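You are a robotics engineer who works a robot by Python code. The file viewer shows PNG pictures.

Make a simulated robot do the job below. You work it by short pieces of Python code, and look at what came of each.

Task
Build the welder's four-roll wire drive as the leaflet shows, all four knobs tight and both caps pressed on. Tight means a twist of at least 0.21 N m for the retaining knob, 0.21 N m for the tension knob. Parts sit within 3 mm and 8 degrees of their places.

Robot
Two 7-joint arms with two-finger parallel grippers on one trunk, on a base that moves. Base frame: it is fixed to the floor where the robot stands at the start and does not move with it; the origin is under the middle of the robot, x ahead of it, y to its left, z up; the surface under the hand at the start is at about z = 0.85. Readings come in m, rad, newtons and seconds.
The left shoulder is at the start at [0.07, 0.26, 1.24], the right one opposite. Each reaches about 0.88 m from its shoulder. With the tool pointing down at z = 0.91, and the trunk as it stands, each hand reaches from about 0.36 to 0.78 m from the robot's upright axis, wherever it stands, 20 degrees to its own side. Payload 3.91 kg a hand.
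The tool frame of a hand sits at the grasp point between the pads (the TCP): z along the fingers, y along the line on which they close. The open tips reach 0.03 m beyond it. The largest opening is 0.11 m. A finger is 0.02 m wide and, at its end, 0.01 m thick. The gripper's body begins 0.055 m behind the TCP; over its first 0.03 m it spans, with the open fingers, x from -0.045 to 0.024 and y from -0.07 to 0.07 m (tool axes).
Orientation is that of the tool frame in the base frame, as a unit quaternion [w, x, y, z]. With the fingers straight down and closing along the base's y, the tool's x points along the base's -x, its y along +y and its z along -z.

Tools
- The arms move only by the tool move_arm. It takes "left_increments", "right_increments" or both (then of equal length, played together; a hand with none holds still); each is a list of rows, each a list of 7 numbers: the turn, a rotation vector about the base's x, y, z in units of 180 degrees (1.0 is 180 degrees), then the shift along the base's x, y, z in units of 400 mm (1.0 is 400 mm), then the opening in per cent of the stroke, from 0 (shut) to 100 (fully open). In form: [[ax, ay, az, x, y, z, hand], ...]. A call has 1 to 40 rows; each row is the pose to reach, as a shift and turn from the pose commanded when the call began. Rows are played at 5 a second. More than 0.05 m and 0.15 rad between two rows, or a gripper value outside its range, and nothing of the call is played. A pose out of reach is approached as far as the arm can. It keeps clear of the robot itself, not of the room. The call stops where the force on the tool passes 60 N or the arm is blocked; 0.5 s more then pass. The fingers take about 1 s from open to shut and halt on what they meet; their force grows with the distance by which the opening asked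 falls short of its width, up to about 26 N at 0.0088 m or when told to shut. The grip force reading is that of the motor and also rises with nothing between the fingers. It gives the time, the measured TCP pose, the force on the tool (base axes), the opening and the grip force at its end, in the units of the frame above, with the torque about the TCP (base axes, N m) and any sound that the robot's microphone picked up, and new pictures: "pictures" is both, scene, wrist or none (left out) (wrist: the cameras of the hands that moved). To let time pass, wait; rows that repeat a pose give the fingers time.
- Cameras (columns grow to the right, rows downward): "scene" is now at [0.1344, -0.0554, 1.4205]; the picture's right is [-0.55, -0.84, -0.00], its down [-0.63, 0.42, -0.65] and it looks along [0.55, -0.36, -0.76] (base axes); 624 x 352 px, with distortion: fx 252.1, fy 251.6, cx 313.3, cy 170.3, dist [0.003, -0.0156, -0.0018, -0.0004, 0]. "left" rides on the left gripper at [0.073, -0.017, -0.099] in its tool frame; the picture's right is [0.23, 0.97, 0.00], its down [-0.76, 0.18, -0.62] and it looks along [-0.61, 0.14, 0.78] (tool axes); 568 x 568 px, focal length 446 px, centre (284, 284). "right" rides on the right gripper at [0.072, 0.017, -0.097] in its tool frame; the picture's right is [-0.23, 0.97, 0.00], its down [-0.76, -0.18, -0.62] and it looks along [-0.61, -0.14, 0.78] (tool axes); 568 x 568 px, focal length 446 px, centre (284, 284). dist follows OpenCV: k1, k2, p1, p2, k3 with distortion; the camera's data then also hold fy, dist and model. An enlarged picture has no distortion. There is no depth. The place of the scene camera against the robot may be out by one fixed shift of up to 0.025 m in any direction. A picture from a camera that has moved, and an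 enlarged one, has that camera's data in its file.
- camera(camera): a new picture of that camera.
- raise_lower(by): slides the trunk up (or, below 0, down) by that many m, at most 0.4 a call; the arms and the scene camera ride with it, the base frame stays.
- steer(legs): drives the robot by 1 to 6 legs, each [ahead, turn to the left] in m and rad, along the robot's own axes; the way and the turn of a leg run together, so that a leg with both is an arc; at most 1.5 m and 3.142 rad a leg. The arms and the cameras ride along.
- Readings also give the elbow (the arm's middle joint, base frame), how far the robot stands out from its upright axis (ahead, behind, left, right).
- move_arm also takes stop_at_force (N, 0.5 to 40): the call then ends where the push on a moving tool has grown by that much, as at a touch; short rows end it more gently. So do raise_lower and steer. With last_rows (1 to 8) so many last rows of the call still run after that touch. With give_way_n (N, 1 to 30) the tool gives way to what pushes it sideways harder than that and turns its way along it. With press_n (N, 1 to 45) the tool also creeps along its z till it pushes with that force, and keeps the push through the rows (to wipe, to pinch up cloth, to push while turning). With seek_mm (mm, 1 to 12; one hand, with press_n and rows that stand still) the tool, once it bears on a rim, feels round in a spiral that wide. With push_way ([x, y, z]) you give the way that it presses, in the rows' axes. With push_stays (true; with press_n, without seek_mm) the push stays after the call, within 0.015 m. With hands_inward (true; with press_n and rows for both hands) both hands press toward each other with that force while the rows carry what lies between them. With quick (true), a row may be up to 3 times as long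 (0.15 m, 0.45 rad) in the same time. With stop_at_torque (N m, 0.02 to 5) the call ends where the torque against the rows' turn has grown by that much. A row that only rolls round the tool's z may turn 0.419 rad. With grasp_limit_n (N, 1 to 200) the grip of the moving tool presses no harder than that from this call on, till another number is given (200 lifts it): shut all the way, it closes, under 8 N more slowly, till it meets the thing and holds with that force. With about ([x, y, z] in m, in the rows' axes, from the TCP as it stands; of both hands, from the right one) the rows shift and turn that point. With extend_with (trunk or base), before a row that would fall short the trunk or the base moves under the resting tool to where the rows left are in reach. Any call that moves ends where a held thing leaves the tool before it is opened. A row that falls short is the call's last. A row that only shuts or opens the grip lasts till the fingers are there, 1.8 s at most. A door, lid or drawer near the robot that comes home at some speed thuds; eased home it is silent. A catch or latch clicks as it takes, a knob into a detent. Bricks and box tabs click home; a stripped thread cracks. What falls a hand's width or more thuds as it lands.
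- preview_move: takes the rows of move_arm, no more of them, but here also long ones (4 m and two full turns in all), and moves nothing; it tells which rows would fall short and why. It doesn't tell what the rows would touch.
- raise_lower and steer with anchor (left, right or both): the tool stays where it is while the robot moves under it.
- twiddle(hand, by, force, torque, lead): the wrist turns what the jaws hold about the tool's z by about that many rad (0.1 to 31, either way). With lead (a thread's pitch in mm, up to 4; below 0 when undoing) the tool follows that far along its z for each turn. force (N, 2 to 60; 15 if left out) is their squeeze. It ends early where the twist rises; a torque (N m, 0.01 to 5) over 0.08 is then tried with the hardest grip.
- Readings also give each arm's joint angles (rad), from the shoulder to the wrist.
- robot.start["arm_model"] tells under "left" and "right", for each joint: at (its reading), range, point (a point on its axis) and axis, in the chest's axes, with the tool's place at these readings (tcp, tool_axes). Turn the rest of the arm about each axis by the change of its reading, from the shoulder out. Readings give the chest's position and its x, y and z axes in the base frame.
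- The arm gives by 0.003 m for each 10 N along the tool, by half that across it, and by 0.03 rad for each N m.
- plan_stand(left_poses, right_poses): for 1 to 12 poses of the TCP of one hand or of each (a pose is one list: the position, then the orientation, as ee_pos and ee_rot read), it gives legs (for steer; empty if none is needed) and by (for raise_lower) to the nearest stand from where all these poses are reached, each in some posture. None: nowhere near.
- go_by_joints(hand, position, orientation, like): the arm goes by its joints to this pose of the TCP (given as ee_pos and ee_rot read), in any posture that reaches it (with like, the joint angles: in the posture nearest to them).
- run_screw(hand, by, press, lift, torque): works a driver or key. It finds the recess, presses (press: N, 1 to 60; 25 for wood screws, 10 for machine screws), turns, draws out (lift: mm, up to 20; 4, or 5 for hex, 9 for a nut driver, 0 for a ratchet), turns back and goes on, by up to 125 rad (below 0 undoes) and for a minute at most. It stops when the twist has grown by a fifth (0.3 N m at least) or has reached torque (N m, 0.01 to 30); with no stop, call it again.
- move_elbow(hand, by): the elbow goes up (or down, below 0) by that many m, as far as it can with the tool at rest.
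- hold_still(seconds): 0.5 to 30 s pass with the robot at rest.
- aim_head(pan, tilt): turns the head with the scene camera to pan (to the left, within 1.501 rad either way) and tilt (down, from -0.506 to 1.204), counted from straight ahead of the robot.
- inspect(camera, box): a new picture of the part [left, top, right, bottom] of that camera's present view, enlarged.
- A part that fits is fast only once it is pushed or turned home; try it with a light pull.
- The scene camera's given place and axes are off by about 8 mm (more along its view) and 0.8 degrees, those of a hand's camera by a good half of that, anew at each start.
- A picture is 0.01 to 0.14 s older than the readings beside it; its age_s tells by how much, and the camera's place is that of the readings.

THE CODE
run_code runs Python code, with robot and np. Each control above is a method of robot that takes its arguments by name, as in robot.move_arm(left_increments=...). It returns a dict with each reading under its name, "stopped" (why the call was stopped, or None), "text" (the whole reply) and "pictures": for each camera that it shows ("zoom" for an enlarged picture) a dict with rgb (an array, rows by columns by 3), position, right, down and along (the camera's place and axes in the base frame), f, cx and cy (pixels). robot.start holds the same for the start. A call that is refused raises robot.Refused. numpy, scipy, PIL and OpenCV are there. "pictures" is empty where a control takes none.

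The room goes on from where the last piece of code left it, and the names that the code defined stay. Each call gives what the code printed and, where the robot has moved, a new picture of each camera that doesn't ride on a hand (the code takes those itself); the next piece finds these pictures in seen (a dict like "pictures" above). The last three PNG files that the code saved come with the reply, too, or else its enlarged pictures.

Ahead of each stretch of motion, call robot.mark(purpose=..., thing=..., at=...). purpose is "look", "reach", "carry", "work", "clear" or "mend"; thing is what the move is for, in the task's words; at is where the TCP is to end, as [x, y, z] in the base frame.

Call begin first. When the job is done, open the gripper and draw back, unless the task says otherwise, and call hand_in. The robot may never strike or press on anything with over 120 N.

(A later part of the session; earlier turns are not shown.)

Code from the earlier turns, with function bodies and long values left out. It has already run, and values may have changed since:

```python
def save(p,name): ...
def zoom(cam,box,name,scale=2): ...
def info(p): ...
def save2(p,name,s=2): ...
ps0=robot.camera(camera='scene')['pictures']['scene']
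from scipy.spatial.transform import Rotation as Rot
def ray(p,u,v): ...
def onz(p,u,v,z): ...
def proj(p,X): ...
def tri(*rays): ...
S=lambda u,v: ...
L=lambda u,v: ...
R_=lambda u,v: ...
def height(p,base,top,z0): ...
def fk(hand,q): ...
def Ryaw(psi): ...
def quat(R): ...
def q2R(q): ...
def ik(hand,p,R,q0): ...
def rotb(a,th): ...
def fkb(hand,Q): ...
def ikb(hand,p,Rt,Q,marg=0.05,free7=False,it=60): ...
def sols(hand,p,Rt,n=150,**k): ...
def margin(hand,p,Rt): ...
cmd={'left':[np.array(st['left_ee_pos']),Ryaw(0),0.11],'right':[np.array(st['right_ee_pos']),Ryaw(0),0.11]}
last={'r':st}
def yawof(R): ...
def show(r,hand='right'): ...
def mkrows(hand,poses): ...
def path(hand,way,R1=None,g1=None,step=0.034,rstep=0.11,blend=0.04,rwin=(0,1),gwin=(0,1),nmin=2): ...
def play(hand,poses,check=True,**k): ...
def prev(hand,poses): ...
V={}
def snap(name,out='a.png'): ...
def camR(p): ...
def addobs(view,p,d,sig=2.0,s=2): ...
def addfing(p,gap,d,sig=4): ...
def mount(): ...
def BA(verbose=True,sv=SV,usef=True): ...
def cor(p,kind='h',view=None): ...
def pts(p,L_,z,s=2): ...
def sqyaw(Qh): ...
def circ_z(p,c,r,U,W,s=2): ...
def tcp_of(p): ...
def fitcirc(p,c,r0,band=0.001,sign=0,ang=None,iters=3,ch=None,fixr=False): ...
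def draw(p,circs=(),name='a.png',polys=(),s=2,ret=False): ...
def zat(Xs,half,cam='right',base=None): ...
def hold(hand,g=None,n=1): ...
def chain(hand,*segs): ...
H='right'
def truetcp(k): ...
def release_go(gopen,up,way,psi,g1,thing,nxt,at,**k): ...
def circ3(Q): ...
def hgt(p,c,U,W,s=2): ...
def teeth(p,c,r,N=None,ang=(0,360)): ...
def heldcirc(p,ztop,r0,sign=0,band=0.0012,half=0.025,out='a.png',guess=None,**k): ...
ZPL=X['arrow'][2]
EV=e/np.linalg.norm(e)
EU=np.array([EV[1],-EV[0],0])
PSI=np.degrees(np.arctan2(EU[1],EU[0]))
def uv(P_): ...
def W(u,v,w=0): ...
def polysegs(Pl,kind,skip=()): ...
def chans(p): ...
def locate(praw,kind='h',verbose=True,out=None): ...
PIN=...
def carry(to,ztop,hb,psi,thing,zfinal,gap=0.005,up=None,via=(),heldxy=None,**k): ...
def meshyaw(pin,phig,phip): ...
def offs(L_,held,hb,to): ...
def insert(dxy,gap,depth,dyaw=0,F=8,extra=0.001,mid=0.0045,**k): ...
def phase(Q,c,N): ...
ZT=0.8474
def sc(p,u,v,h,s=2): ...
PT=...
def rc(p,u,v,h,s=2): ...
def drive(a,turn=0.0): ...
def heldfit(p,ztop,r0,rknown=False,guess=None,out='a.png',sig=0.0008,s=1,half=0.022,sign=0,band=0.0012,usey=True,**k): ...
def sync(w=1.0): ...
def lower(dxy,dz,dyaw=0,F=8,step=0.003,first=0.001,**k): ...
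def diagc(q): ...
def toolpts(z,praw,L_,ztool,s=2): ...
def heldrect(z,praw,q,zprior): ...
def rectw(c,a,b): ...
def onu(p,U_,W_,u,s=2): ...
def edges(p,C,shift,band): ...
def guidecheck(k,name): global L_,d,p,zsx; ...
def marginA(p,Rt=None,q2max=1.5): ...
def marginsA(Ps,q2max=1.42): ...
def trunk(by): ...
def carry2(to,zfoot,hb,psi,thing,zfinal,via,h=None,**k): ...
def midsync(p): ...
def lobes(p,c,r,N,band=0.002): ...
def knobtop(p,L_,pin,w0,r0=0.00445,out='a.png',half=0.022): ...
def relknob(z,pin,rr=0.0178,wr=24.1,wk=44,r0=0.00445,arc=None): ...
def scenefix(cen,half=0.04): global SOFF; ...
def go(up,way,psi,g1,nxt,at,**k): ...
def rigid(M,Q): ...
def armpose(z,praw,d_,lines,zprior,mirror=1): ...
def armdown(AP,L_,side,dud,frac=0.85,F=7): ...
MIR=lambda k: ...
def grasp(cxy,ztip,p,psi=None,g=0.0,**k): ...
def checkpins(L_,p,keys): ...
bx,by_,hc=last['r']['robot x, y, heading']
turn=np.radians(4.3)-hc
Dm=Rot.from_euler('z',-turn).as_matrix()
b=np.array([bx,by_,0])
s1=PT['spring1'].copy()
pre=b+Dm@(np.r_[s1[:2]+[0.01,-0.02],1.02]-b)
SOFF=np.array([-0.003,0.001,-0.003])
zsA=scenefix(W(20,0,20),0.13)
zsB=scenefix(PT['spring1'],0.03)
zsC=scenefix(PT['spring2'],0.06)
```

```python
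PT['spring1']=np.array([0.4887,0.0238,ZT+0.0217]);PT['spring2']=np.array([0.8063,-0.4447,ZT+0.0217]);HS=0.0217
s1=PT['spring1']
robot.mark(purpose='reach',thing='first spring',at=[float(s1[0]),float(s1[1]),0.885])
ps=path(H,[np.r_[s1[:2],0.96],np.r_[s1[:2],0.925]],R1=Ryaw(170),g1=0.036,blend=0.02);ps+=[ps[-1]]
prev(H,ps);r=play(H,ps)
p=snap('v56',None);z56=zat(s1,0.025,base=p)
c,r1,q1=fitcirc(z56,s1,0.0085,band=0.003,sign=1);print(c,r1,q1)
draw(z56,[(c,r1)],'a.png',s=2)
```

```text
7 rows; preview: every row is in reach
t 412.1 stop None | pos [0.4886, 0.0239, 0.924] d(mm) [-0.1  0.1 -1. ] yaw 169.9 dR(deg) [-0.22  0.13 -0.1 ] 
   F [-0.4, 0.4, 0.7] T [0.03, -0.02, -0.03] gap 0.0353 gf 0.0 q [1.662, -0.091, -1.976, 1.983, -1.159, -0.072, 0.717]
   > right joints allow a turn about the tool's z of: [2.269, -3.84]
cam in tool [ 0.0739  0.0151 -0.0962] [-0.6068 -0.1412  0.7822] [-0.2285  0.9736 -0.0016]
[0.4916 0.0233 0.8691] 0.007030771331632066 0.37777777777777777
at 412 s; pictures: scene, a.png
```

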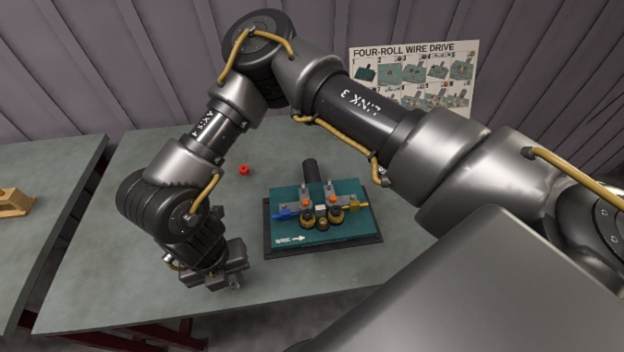

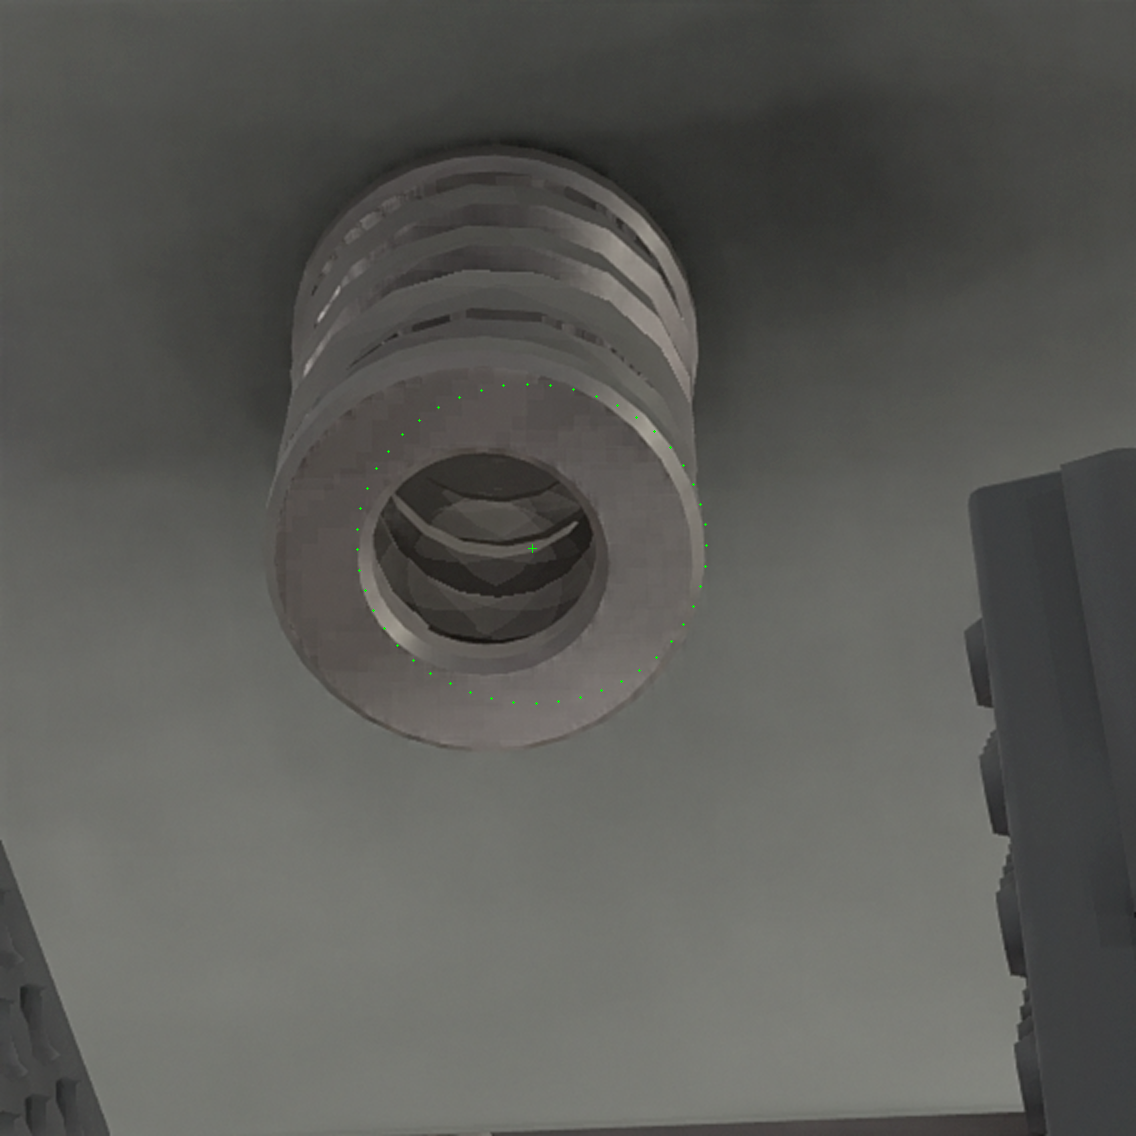

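```python
def circ2(Q):
    A=np.c_[2*Q[:,:2],np.ones(len(Q))];s=np.linalg.lstsq(A,(Q[:,:2]**2).sum(1),rcond=None)[0];return np.r_[s[:2],Q[0,2]],np.sqrt(s[2]+s[0]**2+s[1]**2)
ci,ri=circ2(pts(z56,[(358,565),(484,452),(609,563),(484,675)],ZT+HS));print(ci,ri)
co,ro=circ2(pts(z56,[(275,560),(485,367),(692,555),(485,749)],ZT+HS));print(co,ro)
cb,rb=circ2(pts(z56,[(292,340),(320,240),(400,168),(497,146),(600,170),(675,245),(698,335)],ZT+0.0005));print(cb,rb)
c,r1,q1=fitcirc(z56,ci,ri,band=0.0004,ch=(1,0,0));print(c,r1,q1)
draw(z56,[(c,r1),(co,ro),(cb,rb,(255,0,0))],'a.png',s=1)
```

```text
[0.4917 0.0254 0.8691] 0.00500172817181503
[0.4917 0.0254 0.8691] 0.008430256953963313
[0.4917 0.0253 0.8479] 0.00896736644412768
[0.4916 0.0254 0.8691] 0.004943502129071459 0.8
at 412 s; pictures: a.png
```

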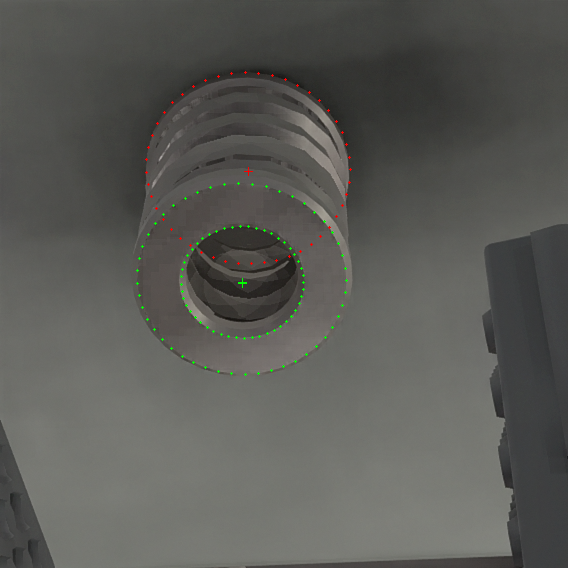

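```python
sync(0.5)
r=grasp(co,ZT+0.005,V['v56']['p'],psi=170)
p=snap('v57',None)
held,zg=heldfit(p,ZT+HS,0.00497,rknown=True,ch=(1,0,0),half=0.018,band=0.0012,s=2)
midsync(p); hb=held[2]+HS; print(hb)
```

```text
3 rows; preview: every row is in reach
t 413.5 stop None | pos [0.4889, 0.0252, 0.8853] d(mm) [-0.5  0.3 -1.2] yaw 170.0 dR(deg) [-0.1   0.12  0.02] 
   F [0.3, -0.5, 0.0] T [0.0, 0.01, -0.02] gap 0.0168 gf 26.0 q [1.595, -0.105, -2.044, 1.923, -1.114, -0.133, 0.67]
   > right joints allow a turn about the tool's z of: [2.269, -3.84]
cam in tool [ 0.0732  0.0173 -0.0984] [-0.6075 -0.1399  0.7819] [-0.2279  0.9737 -0.0027]
held (mm) [-0.51  0.04 17.15] z by prior/y/r [np.float64(16.6), np.float64(17.4), np.float64(17.5)] r 4.95 q 0.67
0.038849004551571364
at 414 s; pictures: scene, a.png
```

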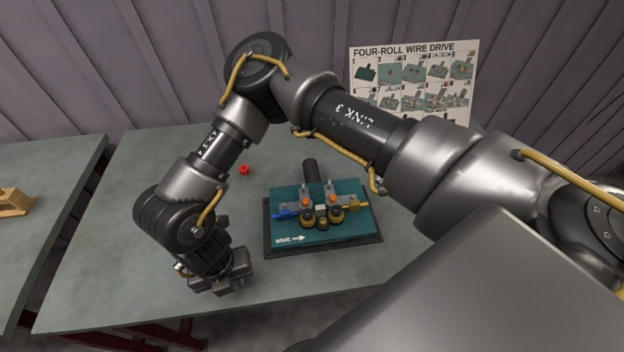

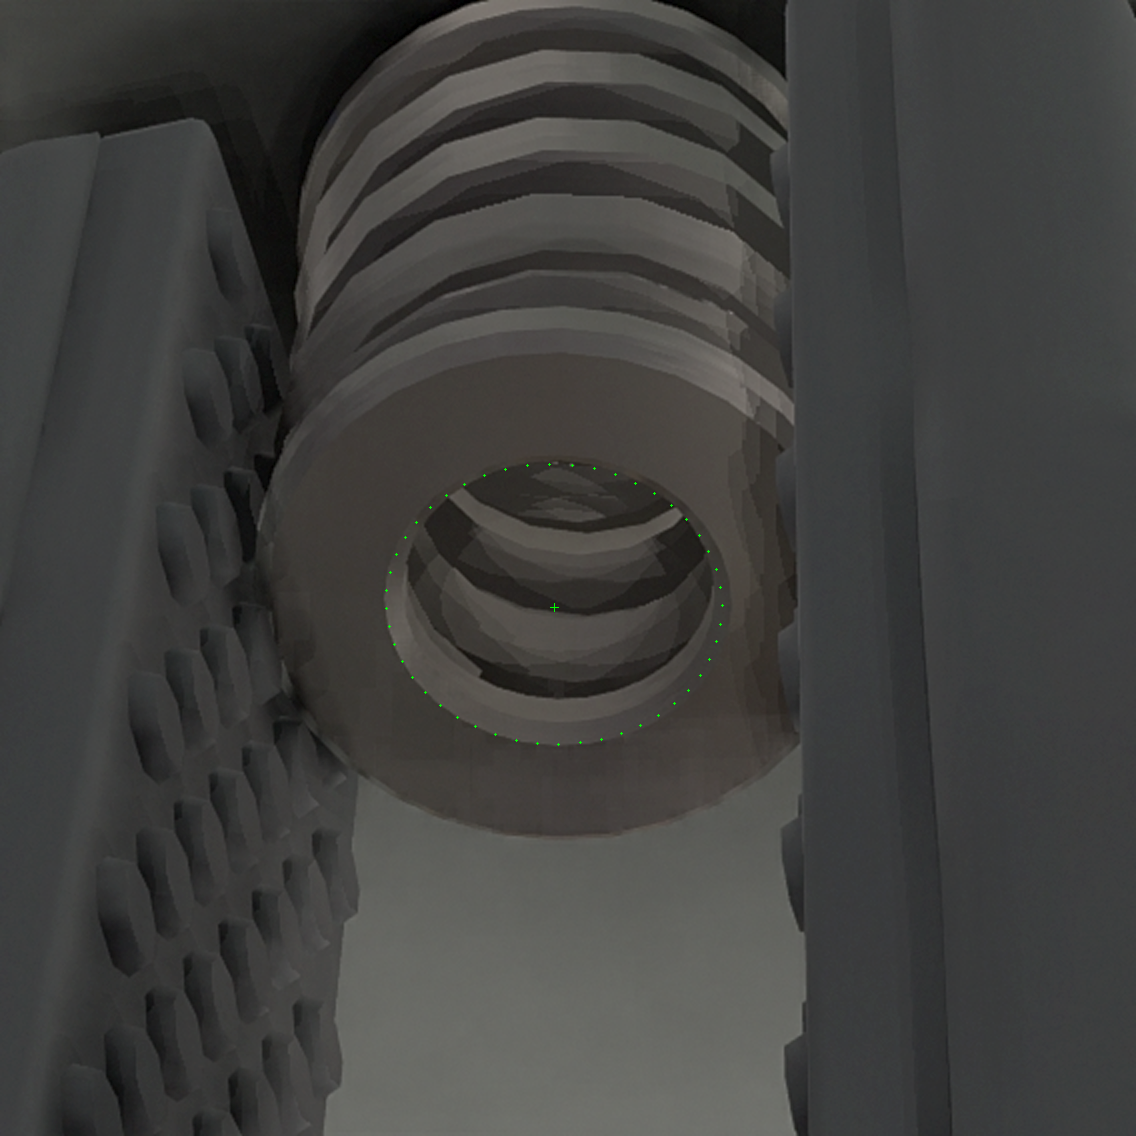

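```python
r=carry2(PIN['tL'],PIN['tL'][2]+0.008,hb,180+PSI,'first spring',ZPL+0.010,[0.97,[0.53,-0.06,1.02],1.025])
p=snap('v58',None);L_=locate(p)
d=offs(L_,held,hb,PIN['tL']);o=checkpins(L_,p,['tL','tR','pL'])
z=L_['fix'](zat(PIN['tL'],0.025,base=p));draw(z,[(PIN['tL'],0.003)],'a.png',s=1)
```

```text
15 rows; preview: every row is in reach
t 417.0 stop None | pos [0.6044, -0.2144, 0.9984] d(mm) [-1.8 -0.7  0.6] yaw 159.4 dR(deg) [-0.06 -0.34 -0.07] 
   F [1.2, 0.5, -0.2] T [-0.02, 0.0, 0.0] gap 0.0168 gf 26.1 q [1.855, 0.613, -2.023, 2.075, -1.211, 0.063, 0.283]
   > right joints allow a turn about the tool's z of: [2.618, -3.316]
cam in tool [ 0.0717  0.0153 -0.0972] [-0.6077 -0.1422  0.7812] [-0.2288  0.9735 -0.0007]
locate rot [-0.03 -0.28  0.09] shift [-1.49  0.69  0.47] sd [0.2  0.26 0.24] n 136 med|r| 0.15 ['arrow', 'plate2', 'plate3']
target - part foot (mm) [ 2.24 -0.61 -8.44]  true-cmd [-2.6  0.7  0.4]
tL off uv [-0.35  0.26] r 3.07 q 0.47
tR off uv [-0.06  0.59] r 2.93 q 1.0
pL off uv [0.22 0.53] r 3.31 q 0.51
at 417 s; pictures: scene, a.png
```

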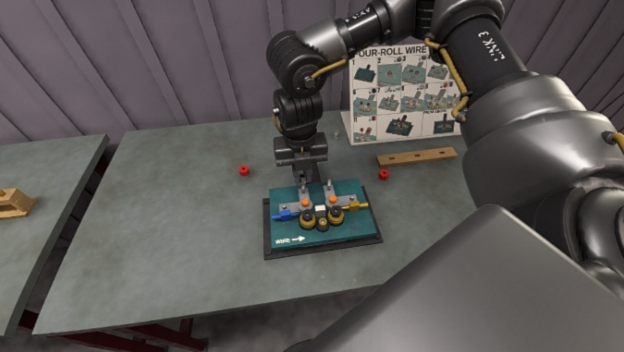

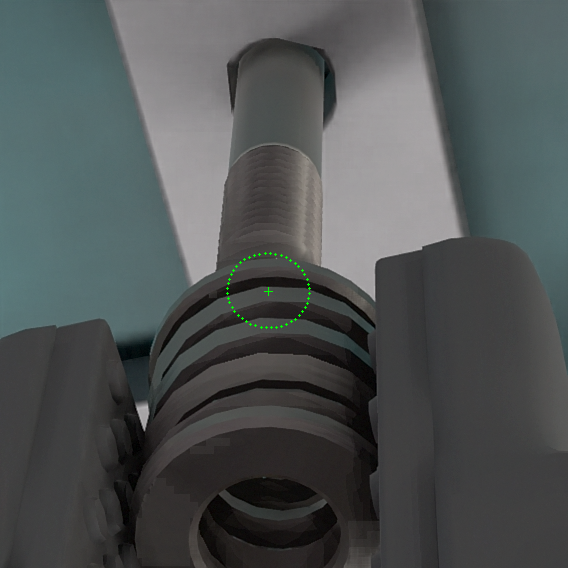

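```python
L_=locate(p,out='b.png');print(L_['res'])
zz=L_['fix'](zat(PIN['tL']-[0,0,0.02],0.025,base=p))
P0=PIN['tL']
draw(zz,[(np.r_[P0[:2],ZPL+0.010],0.004),(np.r_[P0[:2],ZPL+0.030],0.004),(np.r_[(L_['t']+L_['R']@np.r_[held[:2],hb])],0.009,(255,0,0)),(L_['t']+L_['R']@held,0.005,(255,0,0))],'a.png',s=2)
```

```text
locate rot [-0.03 -0.28  0.09] shift [-1.49  0.69  0.47] sd [0.2  0.26 0.24] n 136 med|r| 0.15 ['arrow', 'plate2', 'plate3']
{2: 0.00012421436934835365, 3: -0.00012148112216482928, 4: 3.2296346085673605e-05, 5: 0.00011639355398167173, 6: 0.00014209550806909083, 9: 0.00016769396442536038, 10: 1.571639298627408e-05}
at 417 s; pictures: b.png, a.png
```

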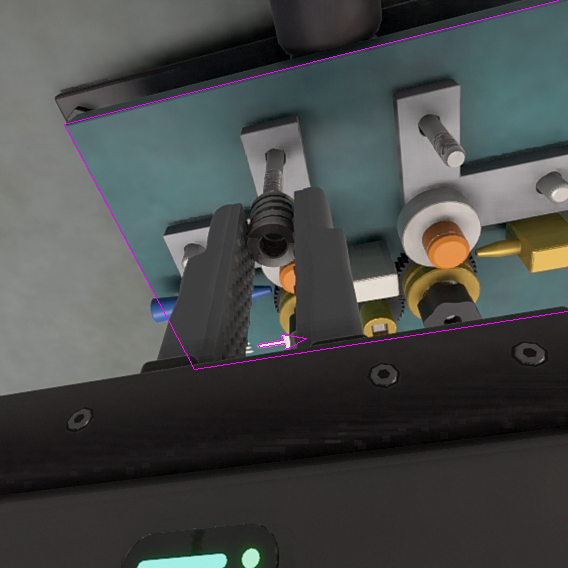

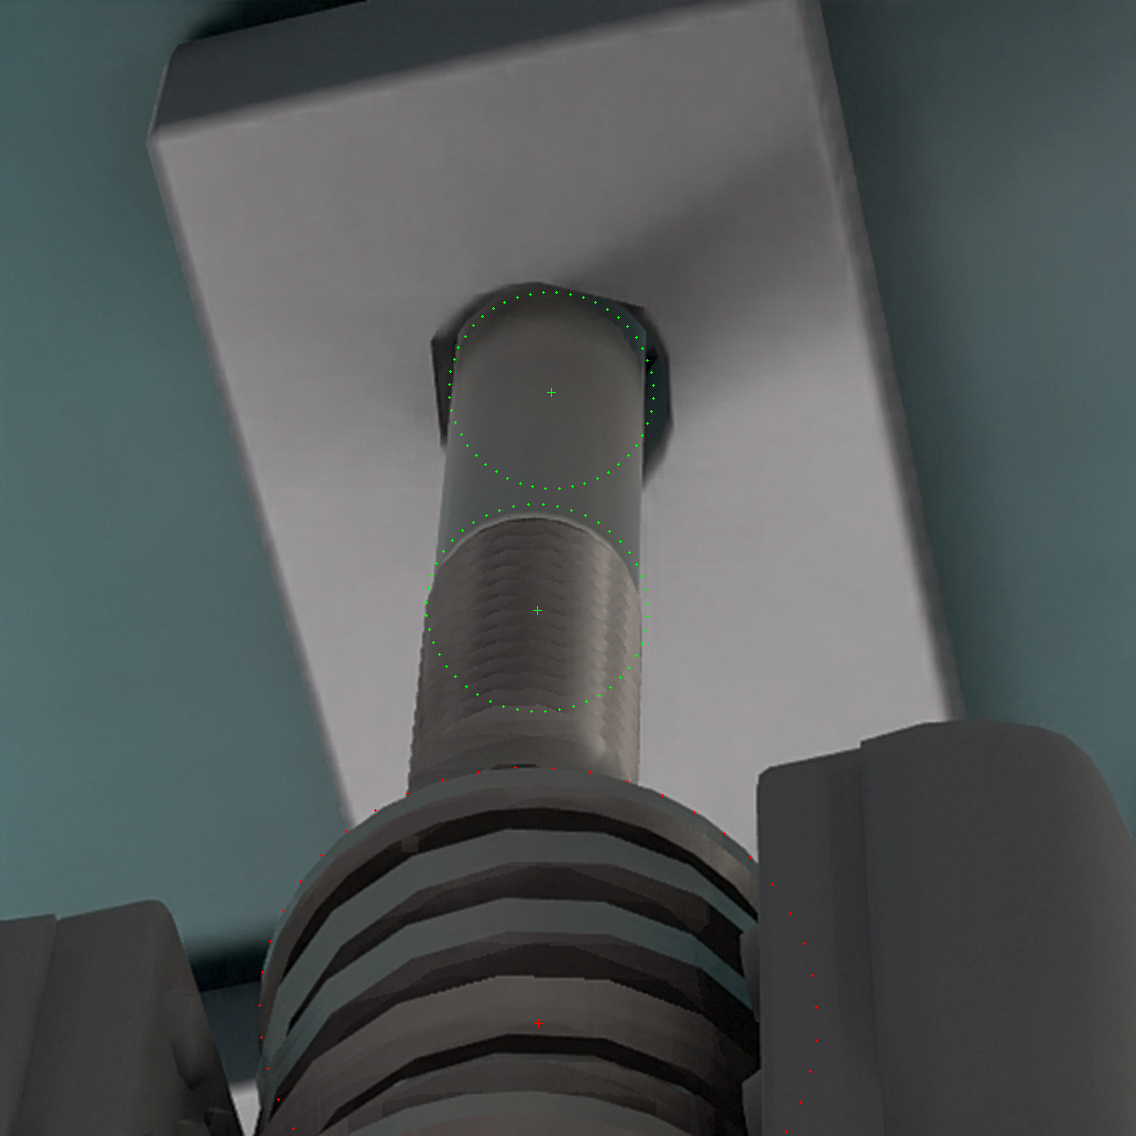

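```python
d2=d.copy();d2[:2]+=0.00025*np.array(EV)[:2]
cmd[H][0]=L_['t'].copy()-np.r_[L_['x'][3:5]*1.0,0]
print(cmd[H][0],last['r']['right_ee_pos'],L_['t'])
r=insert(d2*0.9,-d[2],0.0379,mid=0.005,F=7)
p=snap('v59',None);L_=locate(p);d=offs(L_,held,hb,np.r_[PIN['tL'][:2],ZPL+0.010])
z=L_['fix'](zat(PIN['tL']-[0,0,0.016],0.025,base=p));draw(z,[(PIN['tL'],0.003)],'a.png',s=1)
```

```text
[ 0.6051 -0.2138  0.9982] [0.6044, -0.2144, 0.9984] [ 0.6036 -0.2131  0.9982]
t 418.8 stop stopped in row 6 (right hand): the force on the tool changed by as much as was asked; the commanded pose now lies on the row's line, as far along as the tool got | pos [0.6084, -0.214, 0.9888] d(mm) [ 1.2  0.1 37.9] yaw 159.4 dR(deg) [-0.06 -0.34 -0.07] 
   F [-0.1, 0.4, 0.1] T [0.02, 0.02, 0.02] gap 0.0168 gf 26.3 q [1.852, 0.604, -2.049, 2.053, -1.187, 0.056, 0.269]
   > right joints allow a turn about the tool's z of: [2.618, -3.316]
   > stopped in row 6 (right hand): the force on the tool changed by as much as was asked; the commanded pose now lies on the row's line, as far along as the tool got
cam in tool [ 0.073   0.0152 -0.0981] [-0.6087 -0.1405  0.7809] [-0.2263  0.9741 -0.0013]
locate rot [-0.07 -0.   -0.09] shift [-1.31 -0.02 -0.01] sd [0.22 0.48 0.69] n 101 med|r| 0.08 ['plate2', 'plate3']
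target - part foot (mm) [ -2.45   0.05 -37.49]  true-cmd [0.1 0.3 0.6]
at 419 s; pictures: scene, a.png
```

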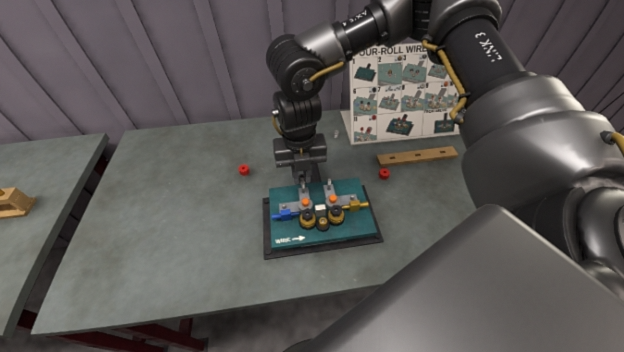

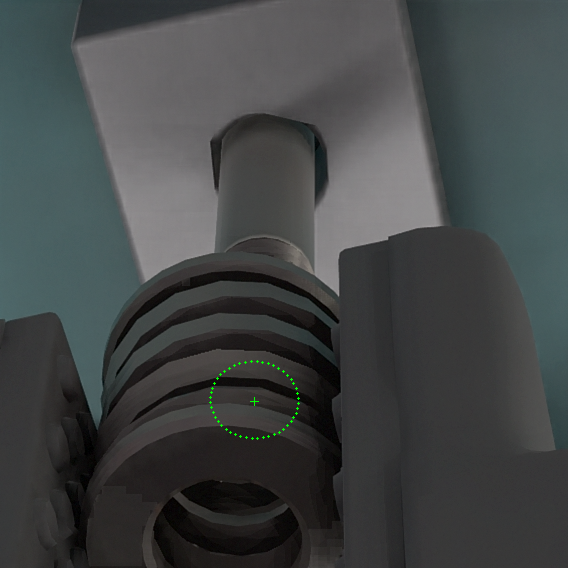

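```python
c0,Rc,g=cmd[H];c0=c0.copy()
robot.mark(purpose='carry',thing='first spring',at=list(map(float,c0+d)))
r=play(H,[(c0+np.r_[d[:2]*0.6,0.001],Rc,g),(c0+np.r_[d[:2]*0.95,0.0005],Rc,g),(c0+np.r_[d[:2]*0.95,-0.001],Rc,g),(c0+np.r_[d[:2]*0.95,-0.0025],Rc,g),(c0+np.r_[d[:2]*0.95,-0.004],Rc,g),(c0+np.r_[d[:2]*0.95,-0.006],Rc,g)],stop_at_force=6)
p=snap('v60',None);L_=locate(p);d=offs(L_,held,hb,np.r_[PIN['tL'][:2],ZPL+0.010])
z=L_['fix'](zat(PIN['tL']-[0,0,0.012],0.028,base=p));draw(z,[(PIN['tL'],0.003),(np.r_[P0[:2],ZPL+0.010],0.004),(np.r_[(L_['t']+L_['R']@np.r_[held[:2],hb])],0.009,(255,0,0)),(L_['t']+L_['R']@held,0.005,(255,0,0))],'a.png',s=2)
```

```text
t 420.4 stop None | pos [0.606, -0.2132, 0.9814] d(mm) [-0.1  0.8 -1.4] yaw 159.4 dR(deg) [-0.06 -0.34 -0.07] 
   F [-0.6, -0.9, -0.4] T [0.0, 0.03, 0.01] gap 0.0168 gf 25.6 q [1.836, 0.602, -2.051, 2.058, -1.183, 0.04, 0.274]
   > right joints allow a turn about the tool's z of: [2.618, -3.316]
cam in tool [ 0.0715  0.016  -0.0984] [-0.6064 -0.141   0.7825] [-0.2274  0.9739 -0.0007]
locate rot [-0.03 -0.   -0.07] shift [-0.79  0.52  0.33] sd [0.21 0.49 0.68] n 97 med|r| 0.06 ['plate2', 'plate3']
target - part foot (mm) [  0.75  -1.09 -30.55]  true-cmd [-0.9  1.4 -0.4]
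at 420 s; pictures: scene, a.png
```

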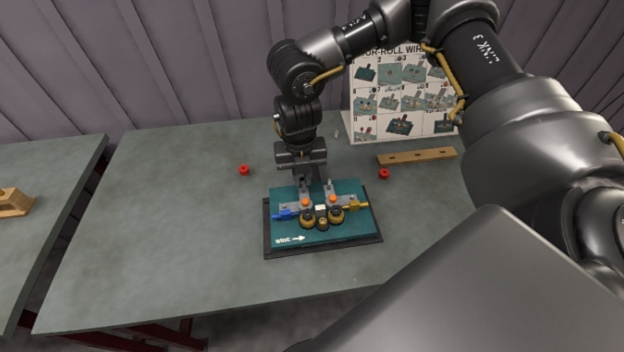

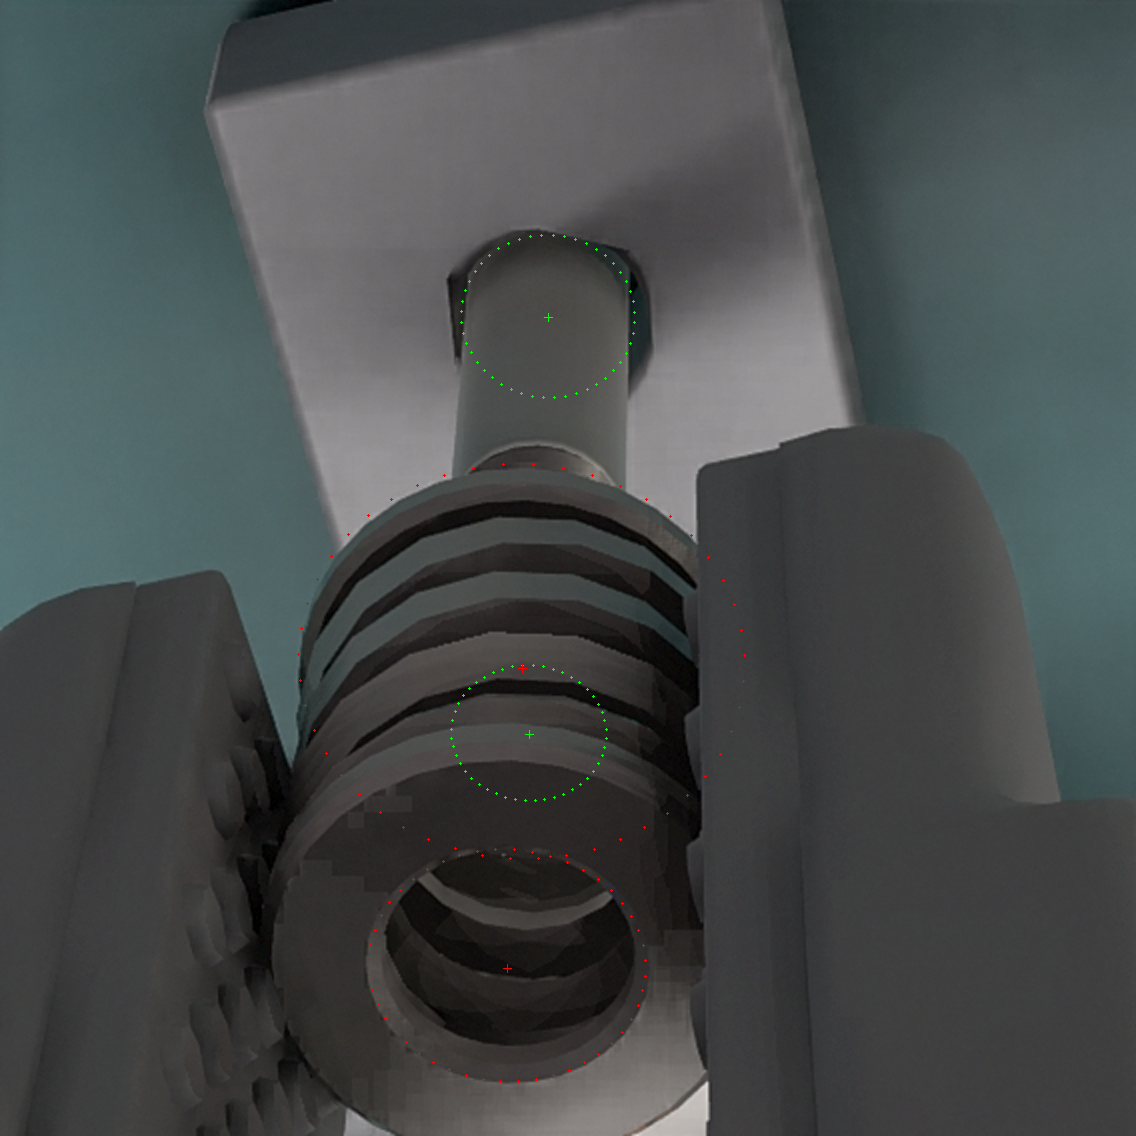

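```python
c0,Rc,g=cmd[H];c0=c0.copy()
zs=[0.004,0.009,0.014,0.019,0.024,0.028,0.030,0.0315,0.033]
r=play(H,[(c0+np.r_[d[:2]*0.4,-z_],Rc,g) for z_ in zs],stop_at_force=6)
p=snap('v61',None);L_=locate(p);d=offs(L_,held,hb,np.r_[PIN['tL'][:2],ZPL+0.010])
z=L_['fix'](zat(PIN['tL']-[0,0,0.02],0.028,base=p));draw(z,[(PIN['tL'],0.003),(np.r_[P0[:2],ZPL+0.010],0.009),(L_['t']+L_['R']@held,0.005,(255,0,0))],'a.png',s=1)
```

```text
t 422.4 stop None | pos [0.6055, -0.2137, 0.9513] d(mm) [-0.9  0.7  1.5] yaw 159.4 dR(deg) [-0.06 -0.34 -0.07] 
   F [-0.2, 0.5, 0.3] T [0.0, 0.0, 0.0] gap 0.0168 gf 26.2 q [1.765, 0.595, -2.068, 2.023, -1.154, -0.026, 0.246]
   > right joints allow a turn about the tool's z of: [2.793, -3.316]
cam in tool [ 0.0713  0.0164 -0.0966] [-0.6055 -0.1419  0.7831] [-0.2274  0.9738  0.0005]
locate rot [-0.01 -0.01 -0.08] shift [-0.21  0.91  0.7 ] sd [0.18 0.53 0.64] n 98 med|r| 0.05 ['plate2', 'plate3']
target - part foot (mm) [ 0.73 -0.7   1.03]  true-cmd [-1.2  1.4  1. ]
at 422 s; pictures: scene, a.png
```

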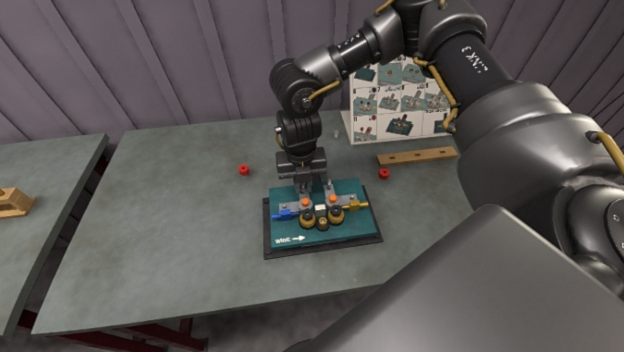

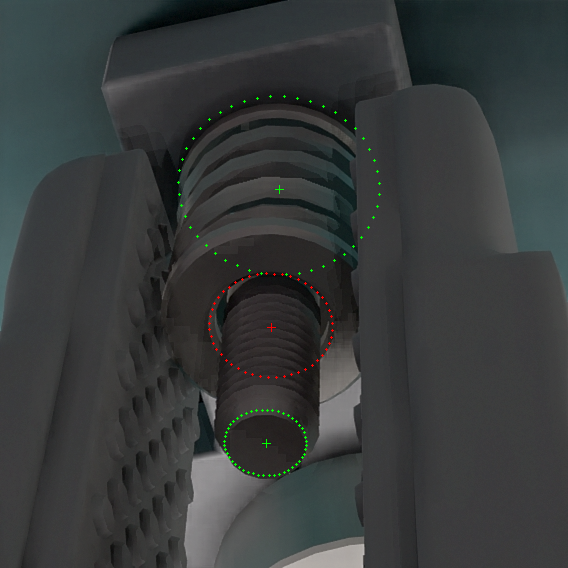

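```python
b=robot.camera(camera='scene')['pictures']['scene']
zl=robot.inspect(camera='scene',box=[310,30,430,160])['pictures']['zoom']
zlc=cor(zl,'s');zlc['position']=zlc['position']+SOFF
draw(zlc,[(PT['spring2'],0.009)],'a.png',s=2)
print(zl['rgb'].shape)
for nm in ('ps0','ps1'):
    q=globals()[nm];print(nm,q['position'],q['along'])
save2(ps0,'b.png')
```

```text
(350, 624, 3)
ps0 [ 0.1344 -0.0554  1.4205] [ 0.5454 -0.3566 -0.7586]
ps1 [ 0.1344 -0.0551  1.4206] [ 0.5454 -0.3568 -0.7585]
at 422 s; pictures: a.png, b.png
```

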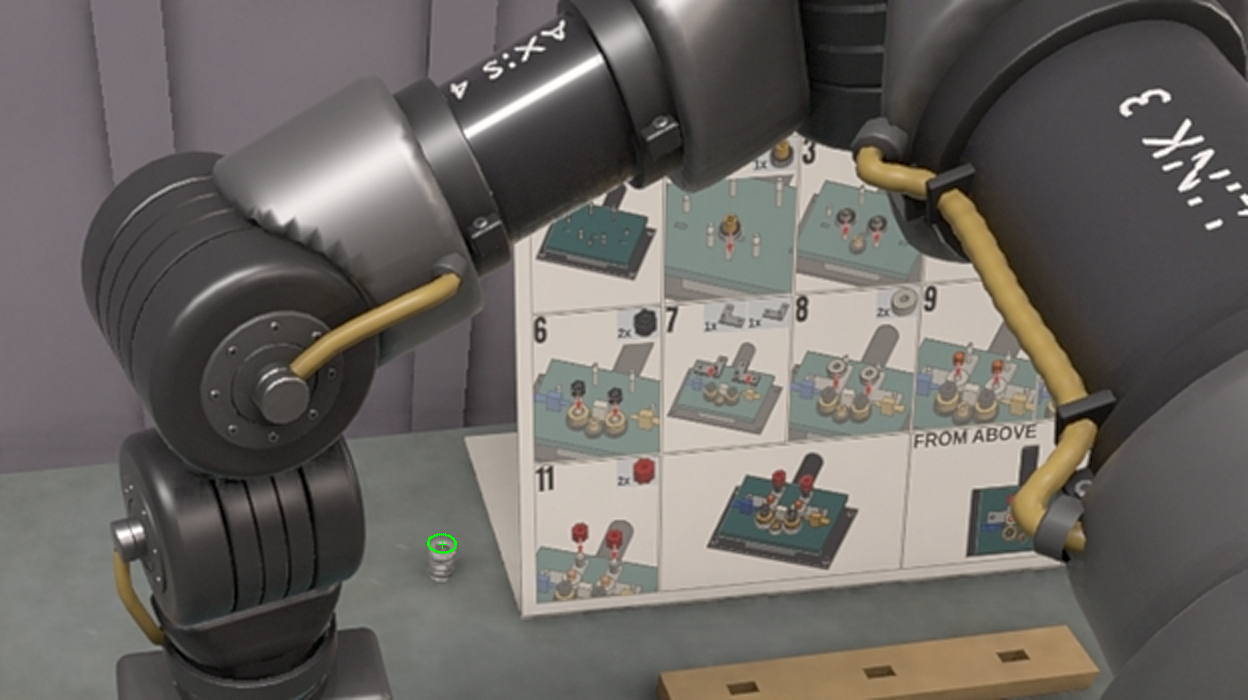

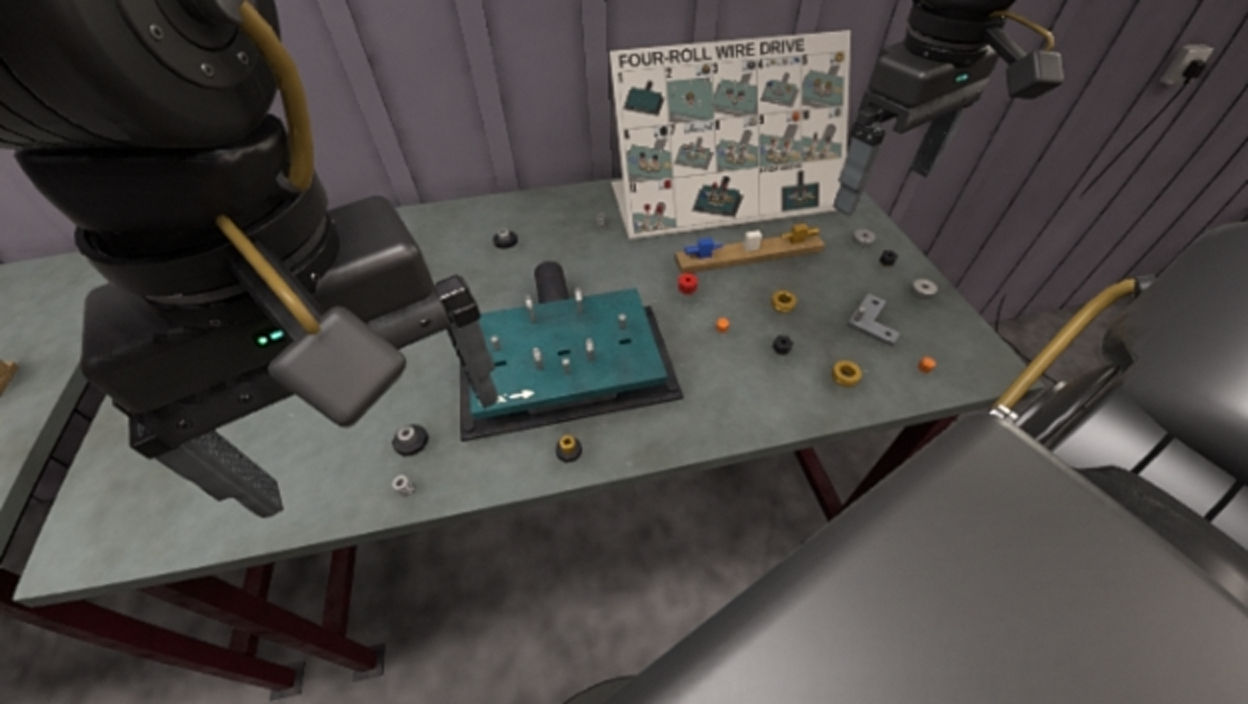

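```python
A_,B_,C_=pts(zlc,[(523,617),(464,436),(1060,568)],ZT);print(uv(A_),uv(B_),uv(C_),uv(PT['spring2']))
def onplane(p,u,v,P,n):
    o,dd=ray(p,u,v);return o+dd*((P-o)@n)/(dd@n)
n_=np.cross(B_-A_,[0,0,1]);n_/=np.linalg.norm(n_);print('normal',n_,'spring dist',(PT['spring2']-A_)@n_)
q0_=cor(ps0,'s');T_top=onplane(q0_,611/2,50/2,A_,n_);print('top',T_top,uv(T_top))
print('edge pt',uv(onplane(zlc,515/2,250/2,A_,n_)))
# triangulate top corner with a later picture
for k,(u_,v_) in {'now':(348.5,48)}.items(): pass
print(uv(pts(q0_,[(629,239),(611,181)],ZT)[0]),uv(pts(q0_,[(629,239),(611,181)],ZT)[1]))
print(EU,EV)
Xq,e=tri(ray(q0_,611/2,50/2),ray(cor(b,'s'),348.7,47.5));print(Xq,uv(Xq),e)
```

```text
[ 282.45 -154.84  -55.62] [ 474.44 -158.85  -55.62] [ 272.29 -513.9   -55.62] [ 335.77 -112.08  -33.92]
normal [-0.3705 -0.9288  0.    ] spring dist -0.04386933340752397
top [ 0.8692 -0.517   1.1179] [ 420.06 -157.71  214.92]
edge pt [ 392.82 -157.15  134.76]
[ 285.14 -154.58  -55.62] [ 479.91 -160.74  -55.62]
[ 0.9364 -0.351   0.    ] [0.351  0.9364 0.    ]
[ 0.8975 -0.5335  1.1054] [ 452.37 -163.2   202.4 ] [0.0010943882194058864, 0.0010943882194059042]
at 422 s; pictures: none, as the robot has not moved
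```

```python
EU3=np.array(EU,float);EV3=np.array(EV,float)
def Rlean(psi,th):
    R0=Ryaw(psi);ax=np.cross([0,0,1],R0[:,0]);return Rot.from_rotvec(np.radians(th)*ax).as_matrix()@R0
Rs=Rlean(270+PSI,14);print(Rs.round(3))
s2=PT['spring2'];G=np.r_[s2[:2],ZT+0.015];tg=G-0.025*Rs[:,2];hov=tg+[0,0,0.04]+0.004*EV3
print(tg,hov)
c0=cmd[H][0].copy();keep=[x for x in cmd[H]]
cmd[H][2]=0.027
ps=path(H,[np.r_[c0[:2],1.015],np.r_[hov[:2]-0.04*EU3[:2]+0.02*EV3[:2],1.0],hov],R1=Rs,g1=0.036,step=0.036,blend=0.04,rwin=(0.16,0.75),gwin=(0.2,0.5));ps+=[ps[-1]]
cmd[H][2]=keep[2]
rp=prev(H,ps)
if 'every row' in rp['text']:
    robot.mark(purpose='clear',thing='first spring',at=[float(c0[0]),float(c0[1]),1.015])
    r=play(H,hold(H,0.027))
    robot.mark(purpose='reach',thing='second spring',at=list(map(float,tg)))
    r=play(H,ps)
    p=snap('v62','b.png');z62=zat(s2,0.025,base=p);draw(z62,[(s2,0.005)],'a.png',s=2)
```

```text
[[ 0.341  0.936 -0.085]
 [ 0.909 -0.351 -0.227]
 [-0.242  0.    -0.97 ]]
[ 0.8084 -0.439   0.8867] [ 0.8098 -0.4353  0.9267]
29 rows; preview: every row is in reach
t 423.2 stop None | pos [0.6075, -0.2135, 0.9495] d(mm) [ 1.1  0.9 -0.3] yaw 159.4 dR(deg) [-0.06 -0.34 -0.07] 
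   F [0.0, 0.5, 0.6] T [-0.02, 0.01, -0.03] gap 0.0267 gf 0.0 q [1.761, 0.595, -2.068, 2.023, -1.154, -0.03, 0.246]
   > right joints allow a turn about the tool's z of: [2.793, -3.316]
t 429.3 stop None | pos [0.8084, -0.4345, 0.9261] d(mm) [-1.4  0.8 -0.6] yaw 249.6 dR(deg) [0.3  0.06 0.09] 
   F [0.8, 0.4, 0.0] T [0.02, -0.03, 0.01] gap 0.036 gf 0.0 q [1.531, 0.284, -2.576, 0.408, -1.194, 0.7, -2.442]
   > right joints allow a turn about the tool's z of: [0.0, 0.0]
cam in tool [ 0.0723  0.0168 -0.0974] [-0.6082 -0.1406  0.7812] [-0.2269  0.9739 -0.0015]
at 429 s; pictures: scene, b.png, a.png
```

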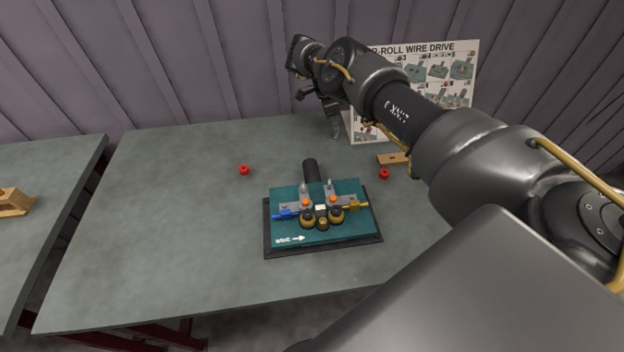

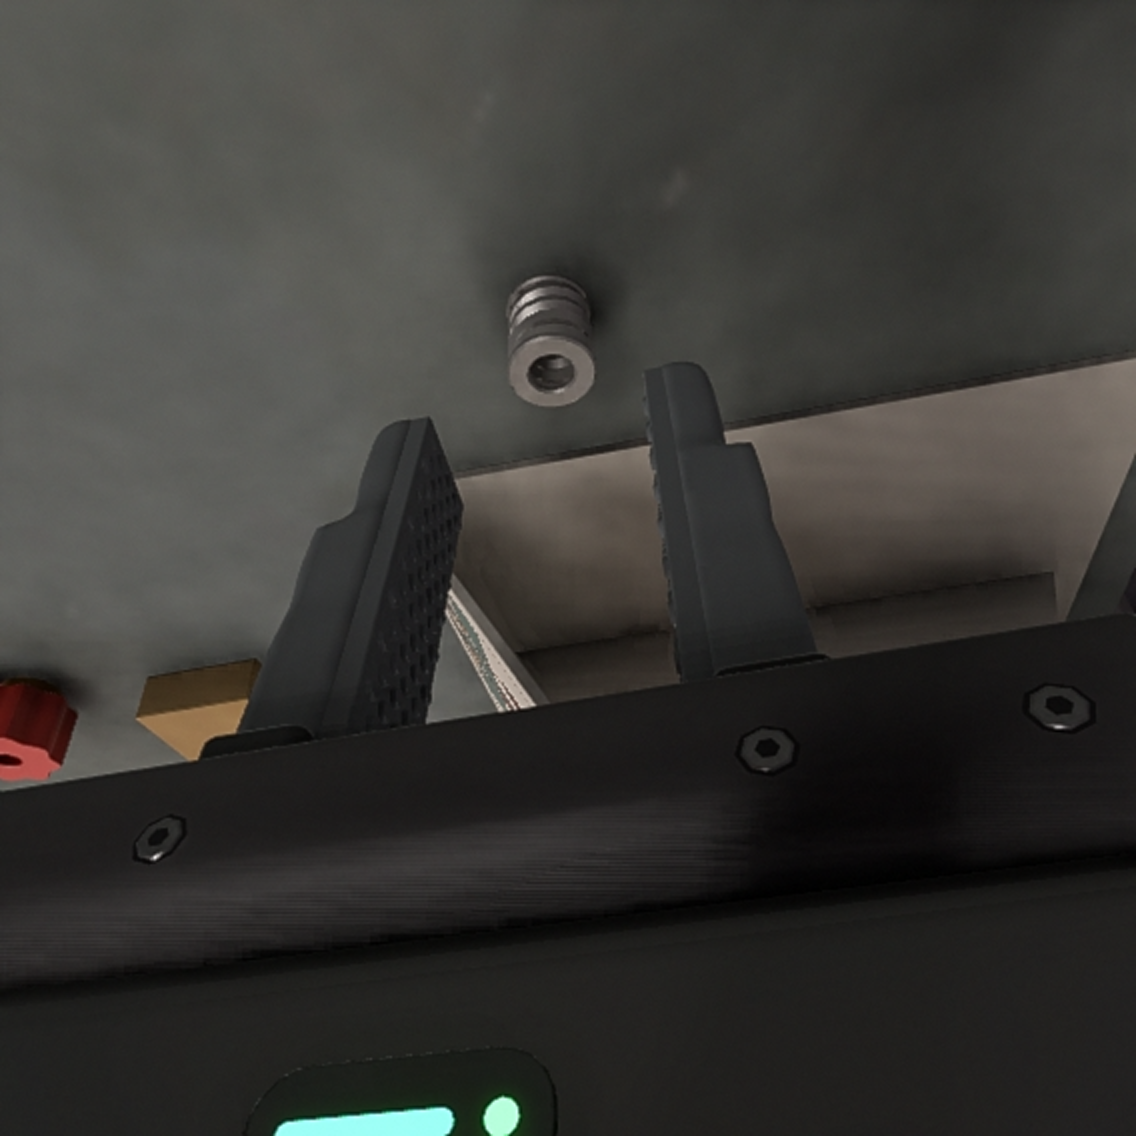

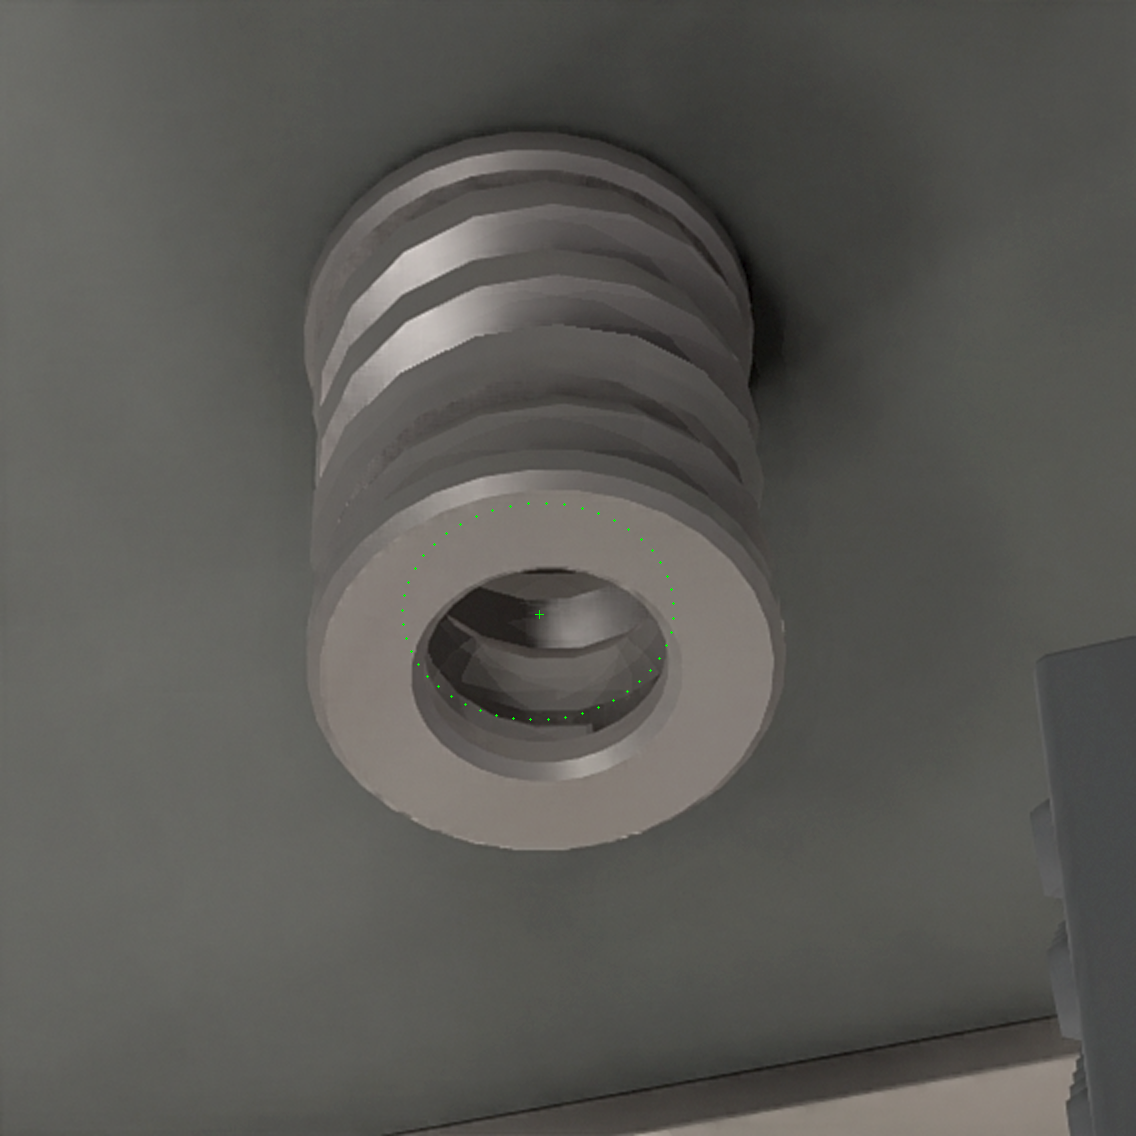

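```python
for zt in (ZT,):
    ci,ri=circ2(pts(z62,[(412,680),(546,566),(682,673),(546,781)],zt+HS));print(ci,ri)
    co,ro=circ2(pts(z62,[(320,675),(543,490),(774,665),(545,850)],zt+HS));print(co,ro)
    cb,rb=circ2(pts(z62,[(305,330),(330,232),(400,168),(530,131),(660,172),(728,240),(752,320)],zt+0.0005));print(cb,rb)
t,Rt=tcp_of(V['v62']['p']);print(t,last['r']['right_ee_pos'],cmd[H][0],last['r']['chest position'])
G=np.r_[co[:2],ZT+0.015];tg=G-0.025*Rs[:,2]
sh=tg-t;print(sh)
for th in (14,11):
    R_1=Rlean(270+PSI,th);tg1=G-0.025*R_1[:,2]
    ps=path(H,[cmd[H][0]+(tg1-t)*1.0],R1=R_1,step=0.022);prev(H,ps)
```

```text
[ 0.8049 -0.4473  0.8691] 0.005067114908271087
[ 0.8049 -0.4473  0.8691] 0.008497571161761273
[ 0.8049 -0.4472  0.8479] 0.008931860320932352
[ 0.8093 -0.4344  0.9259] [0.8084, -0.4345, 0.9261] [ 0.8098 -0.4353  0.9267] [0.1261, -0.0015, 1.2633]
[-0.0023 -0.0073 -0.0392]
2 rows; preview: right hand would fall short: row 1, 2 (row 1: joint 3 at its end (1 is at the shoulder); short by 0.01 m and 0.0 rad; another posture of the arm reaches the last pose; with extend_with the robot looks for a place from which the rows are in reach)
2 rows; preview: every row is in reach
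at 429 s; pictures: scene
```

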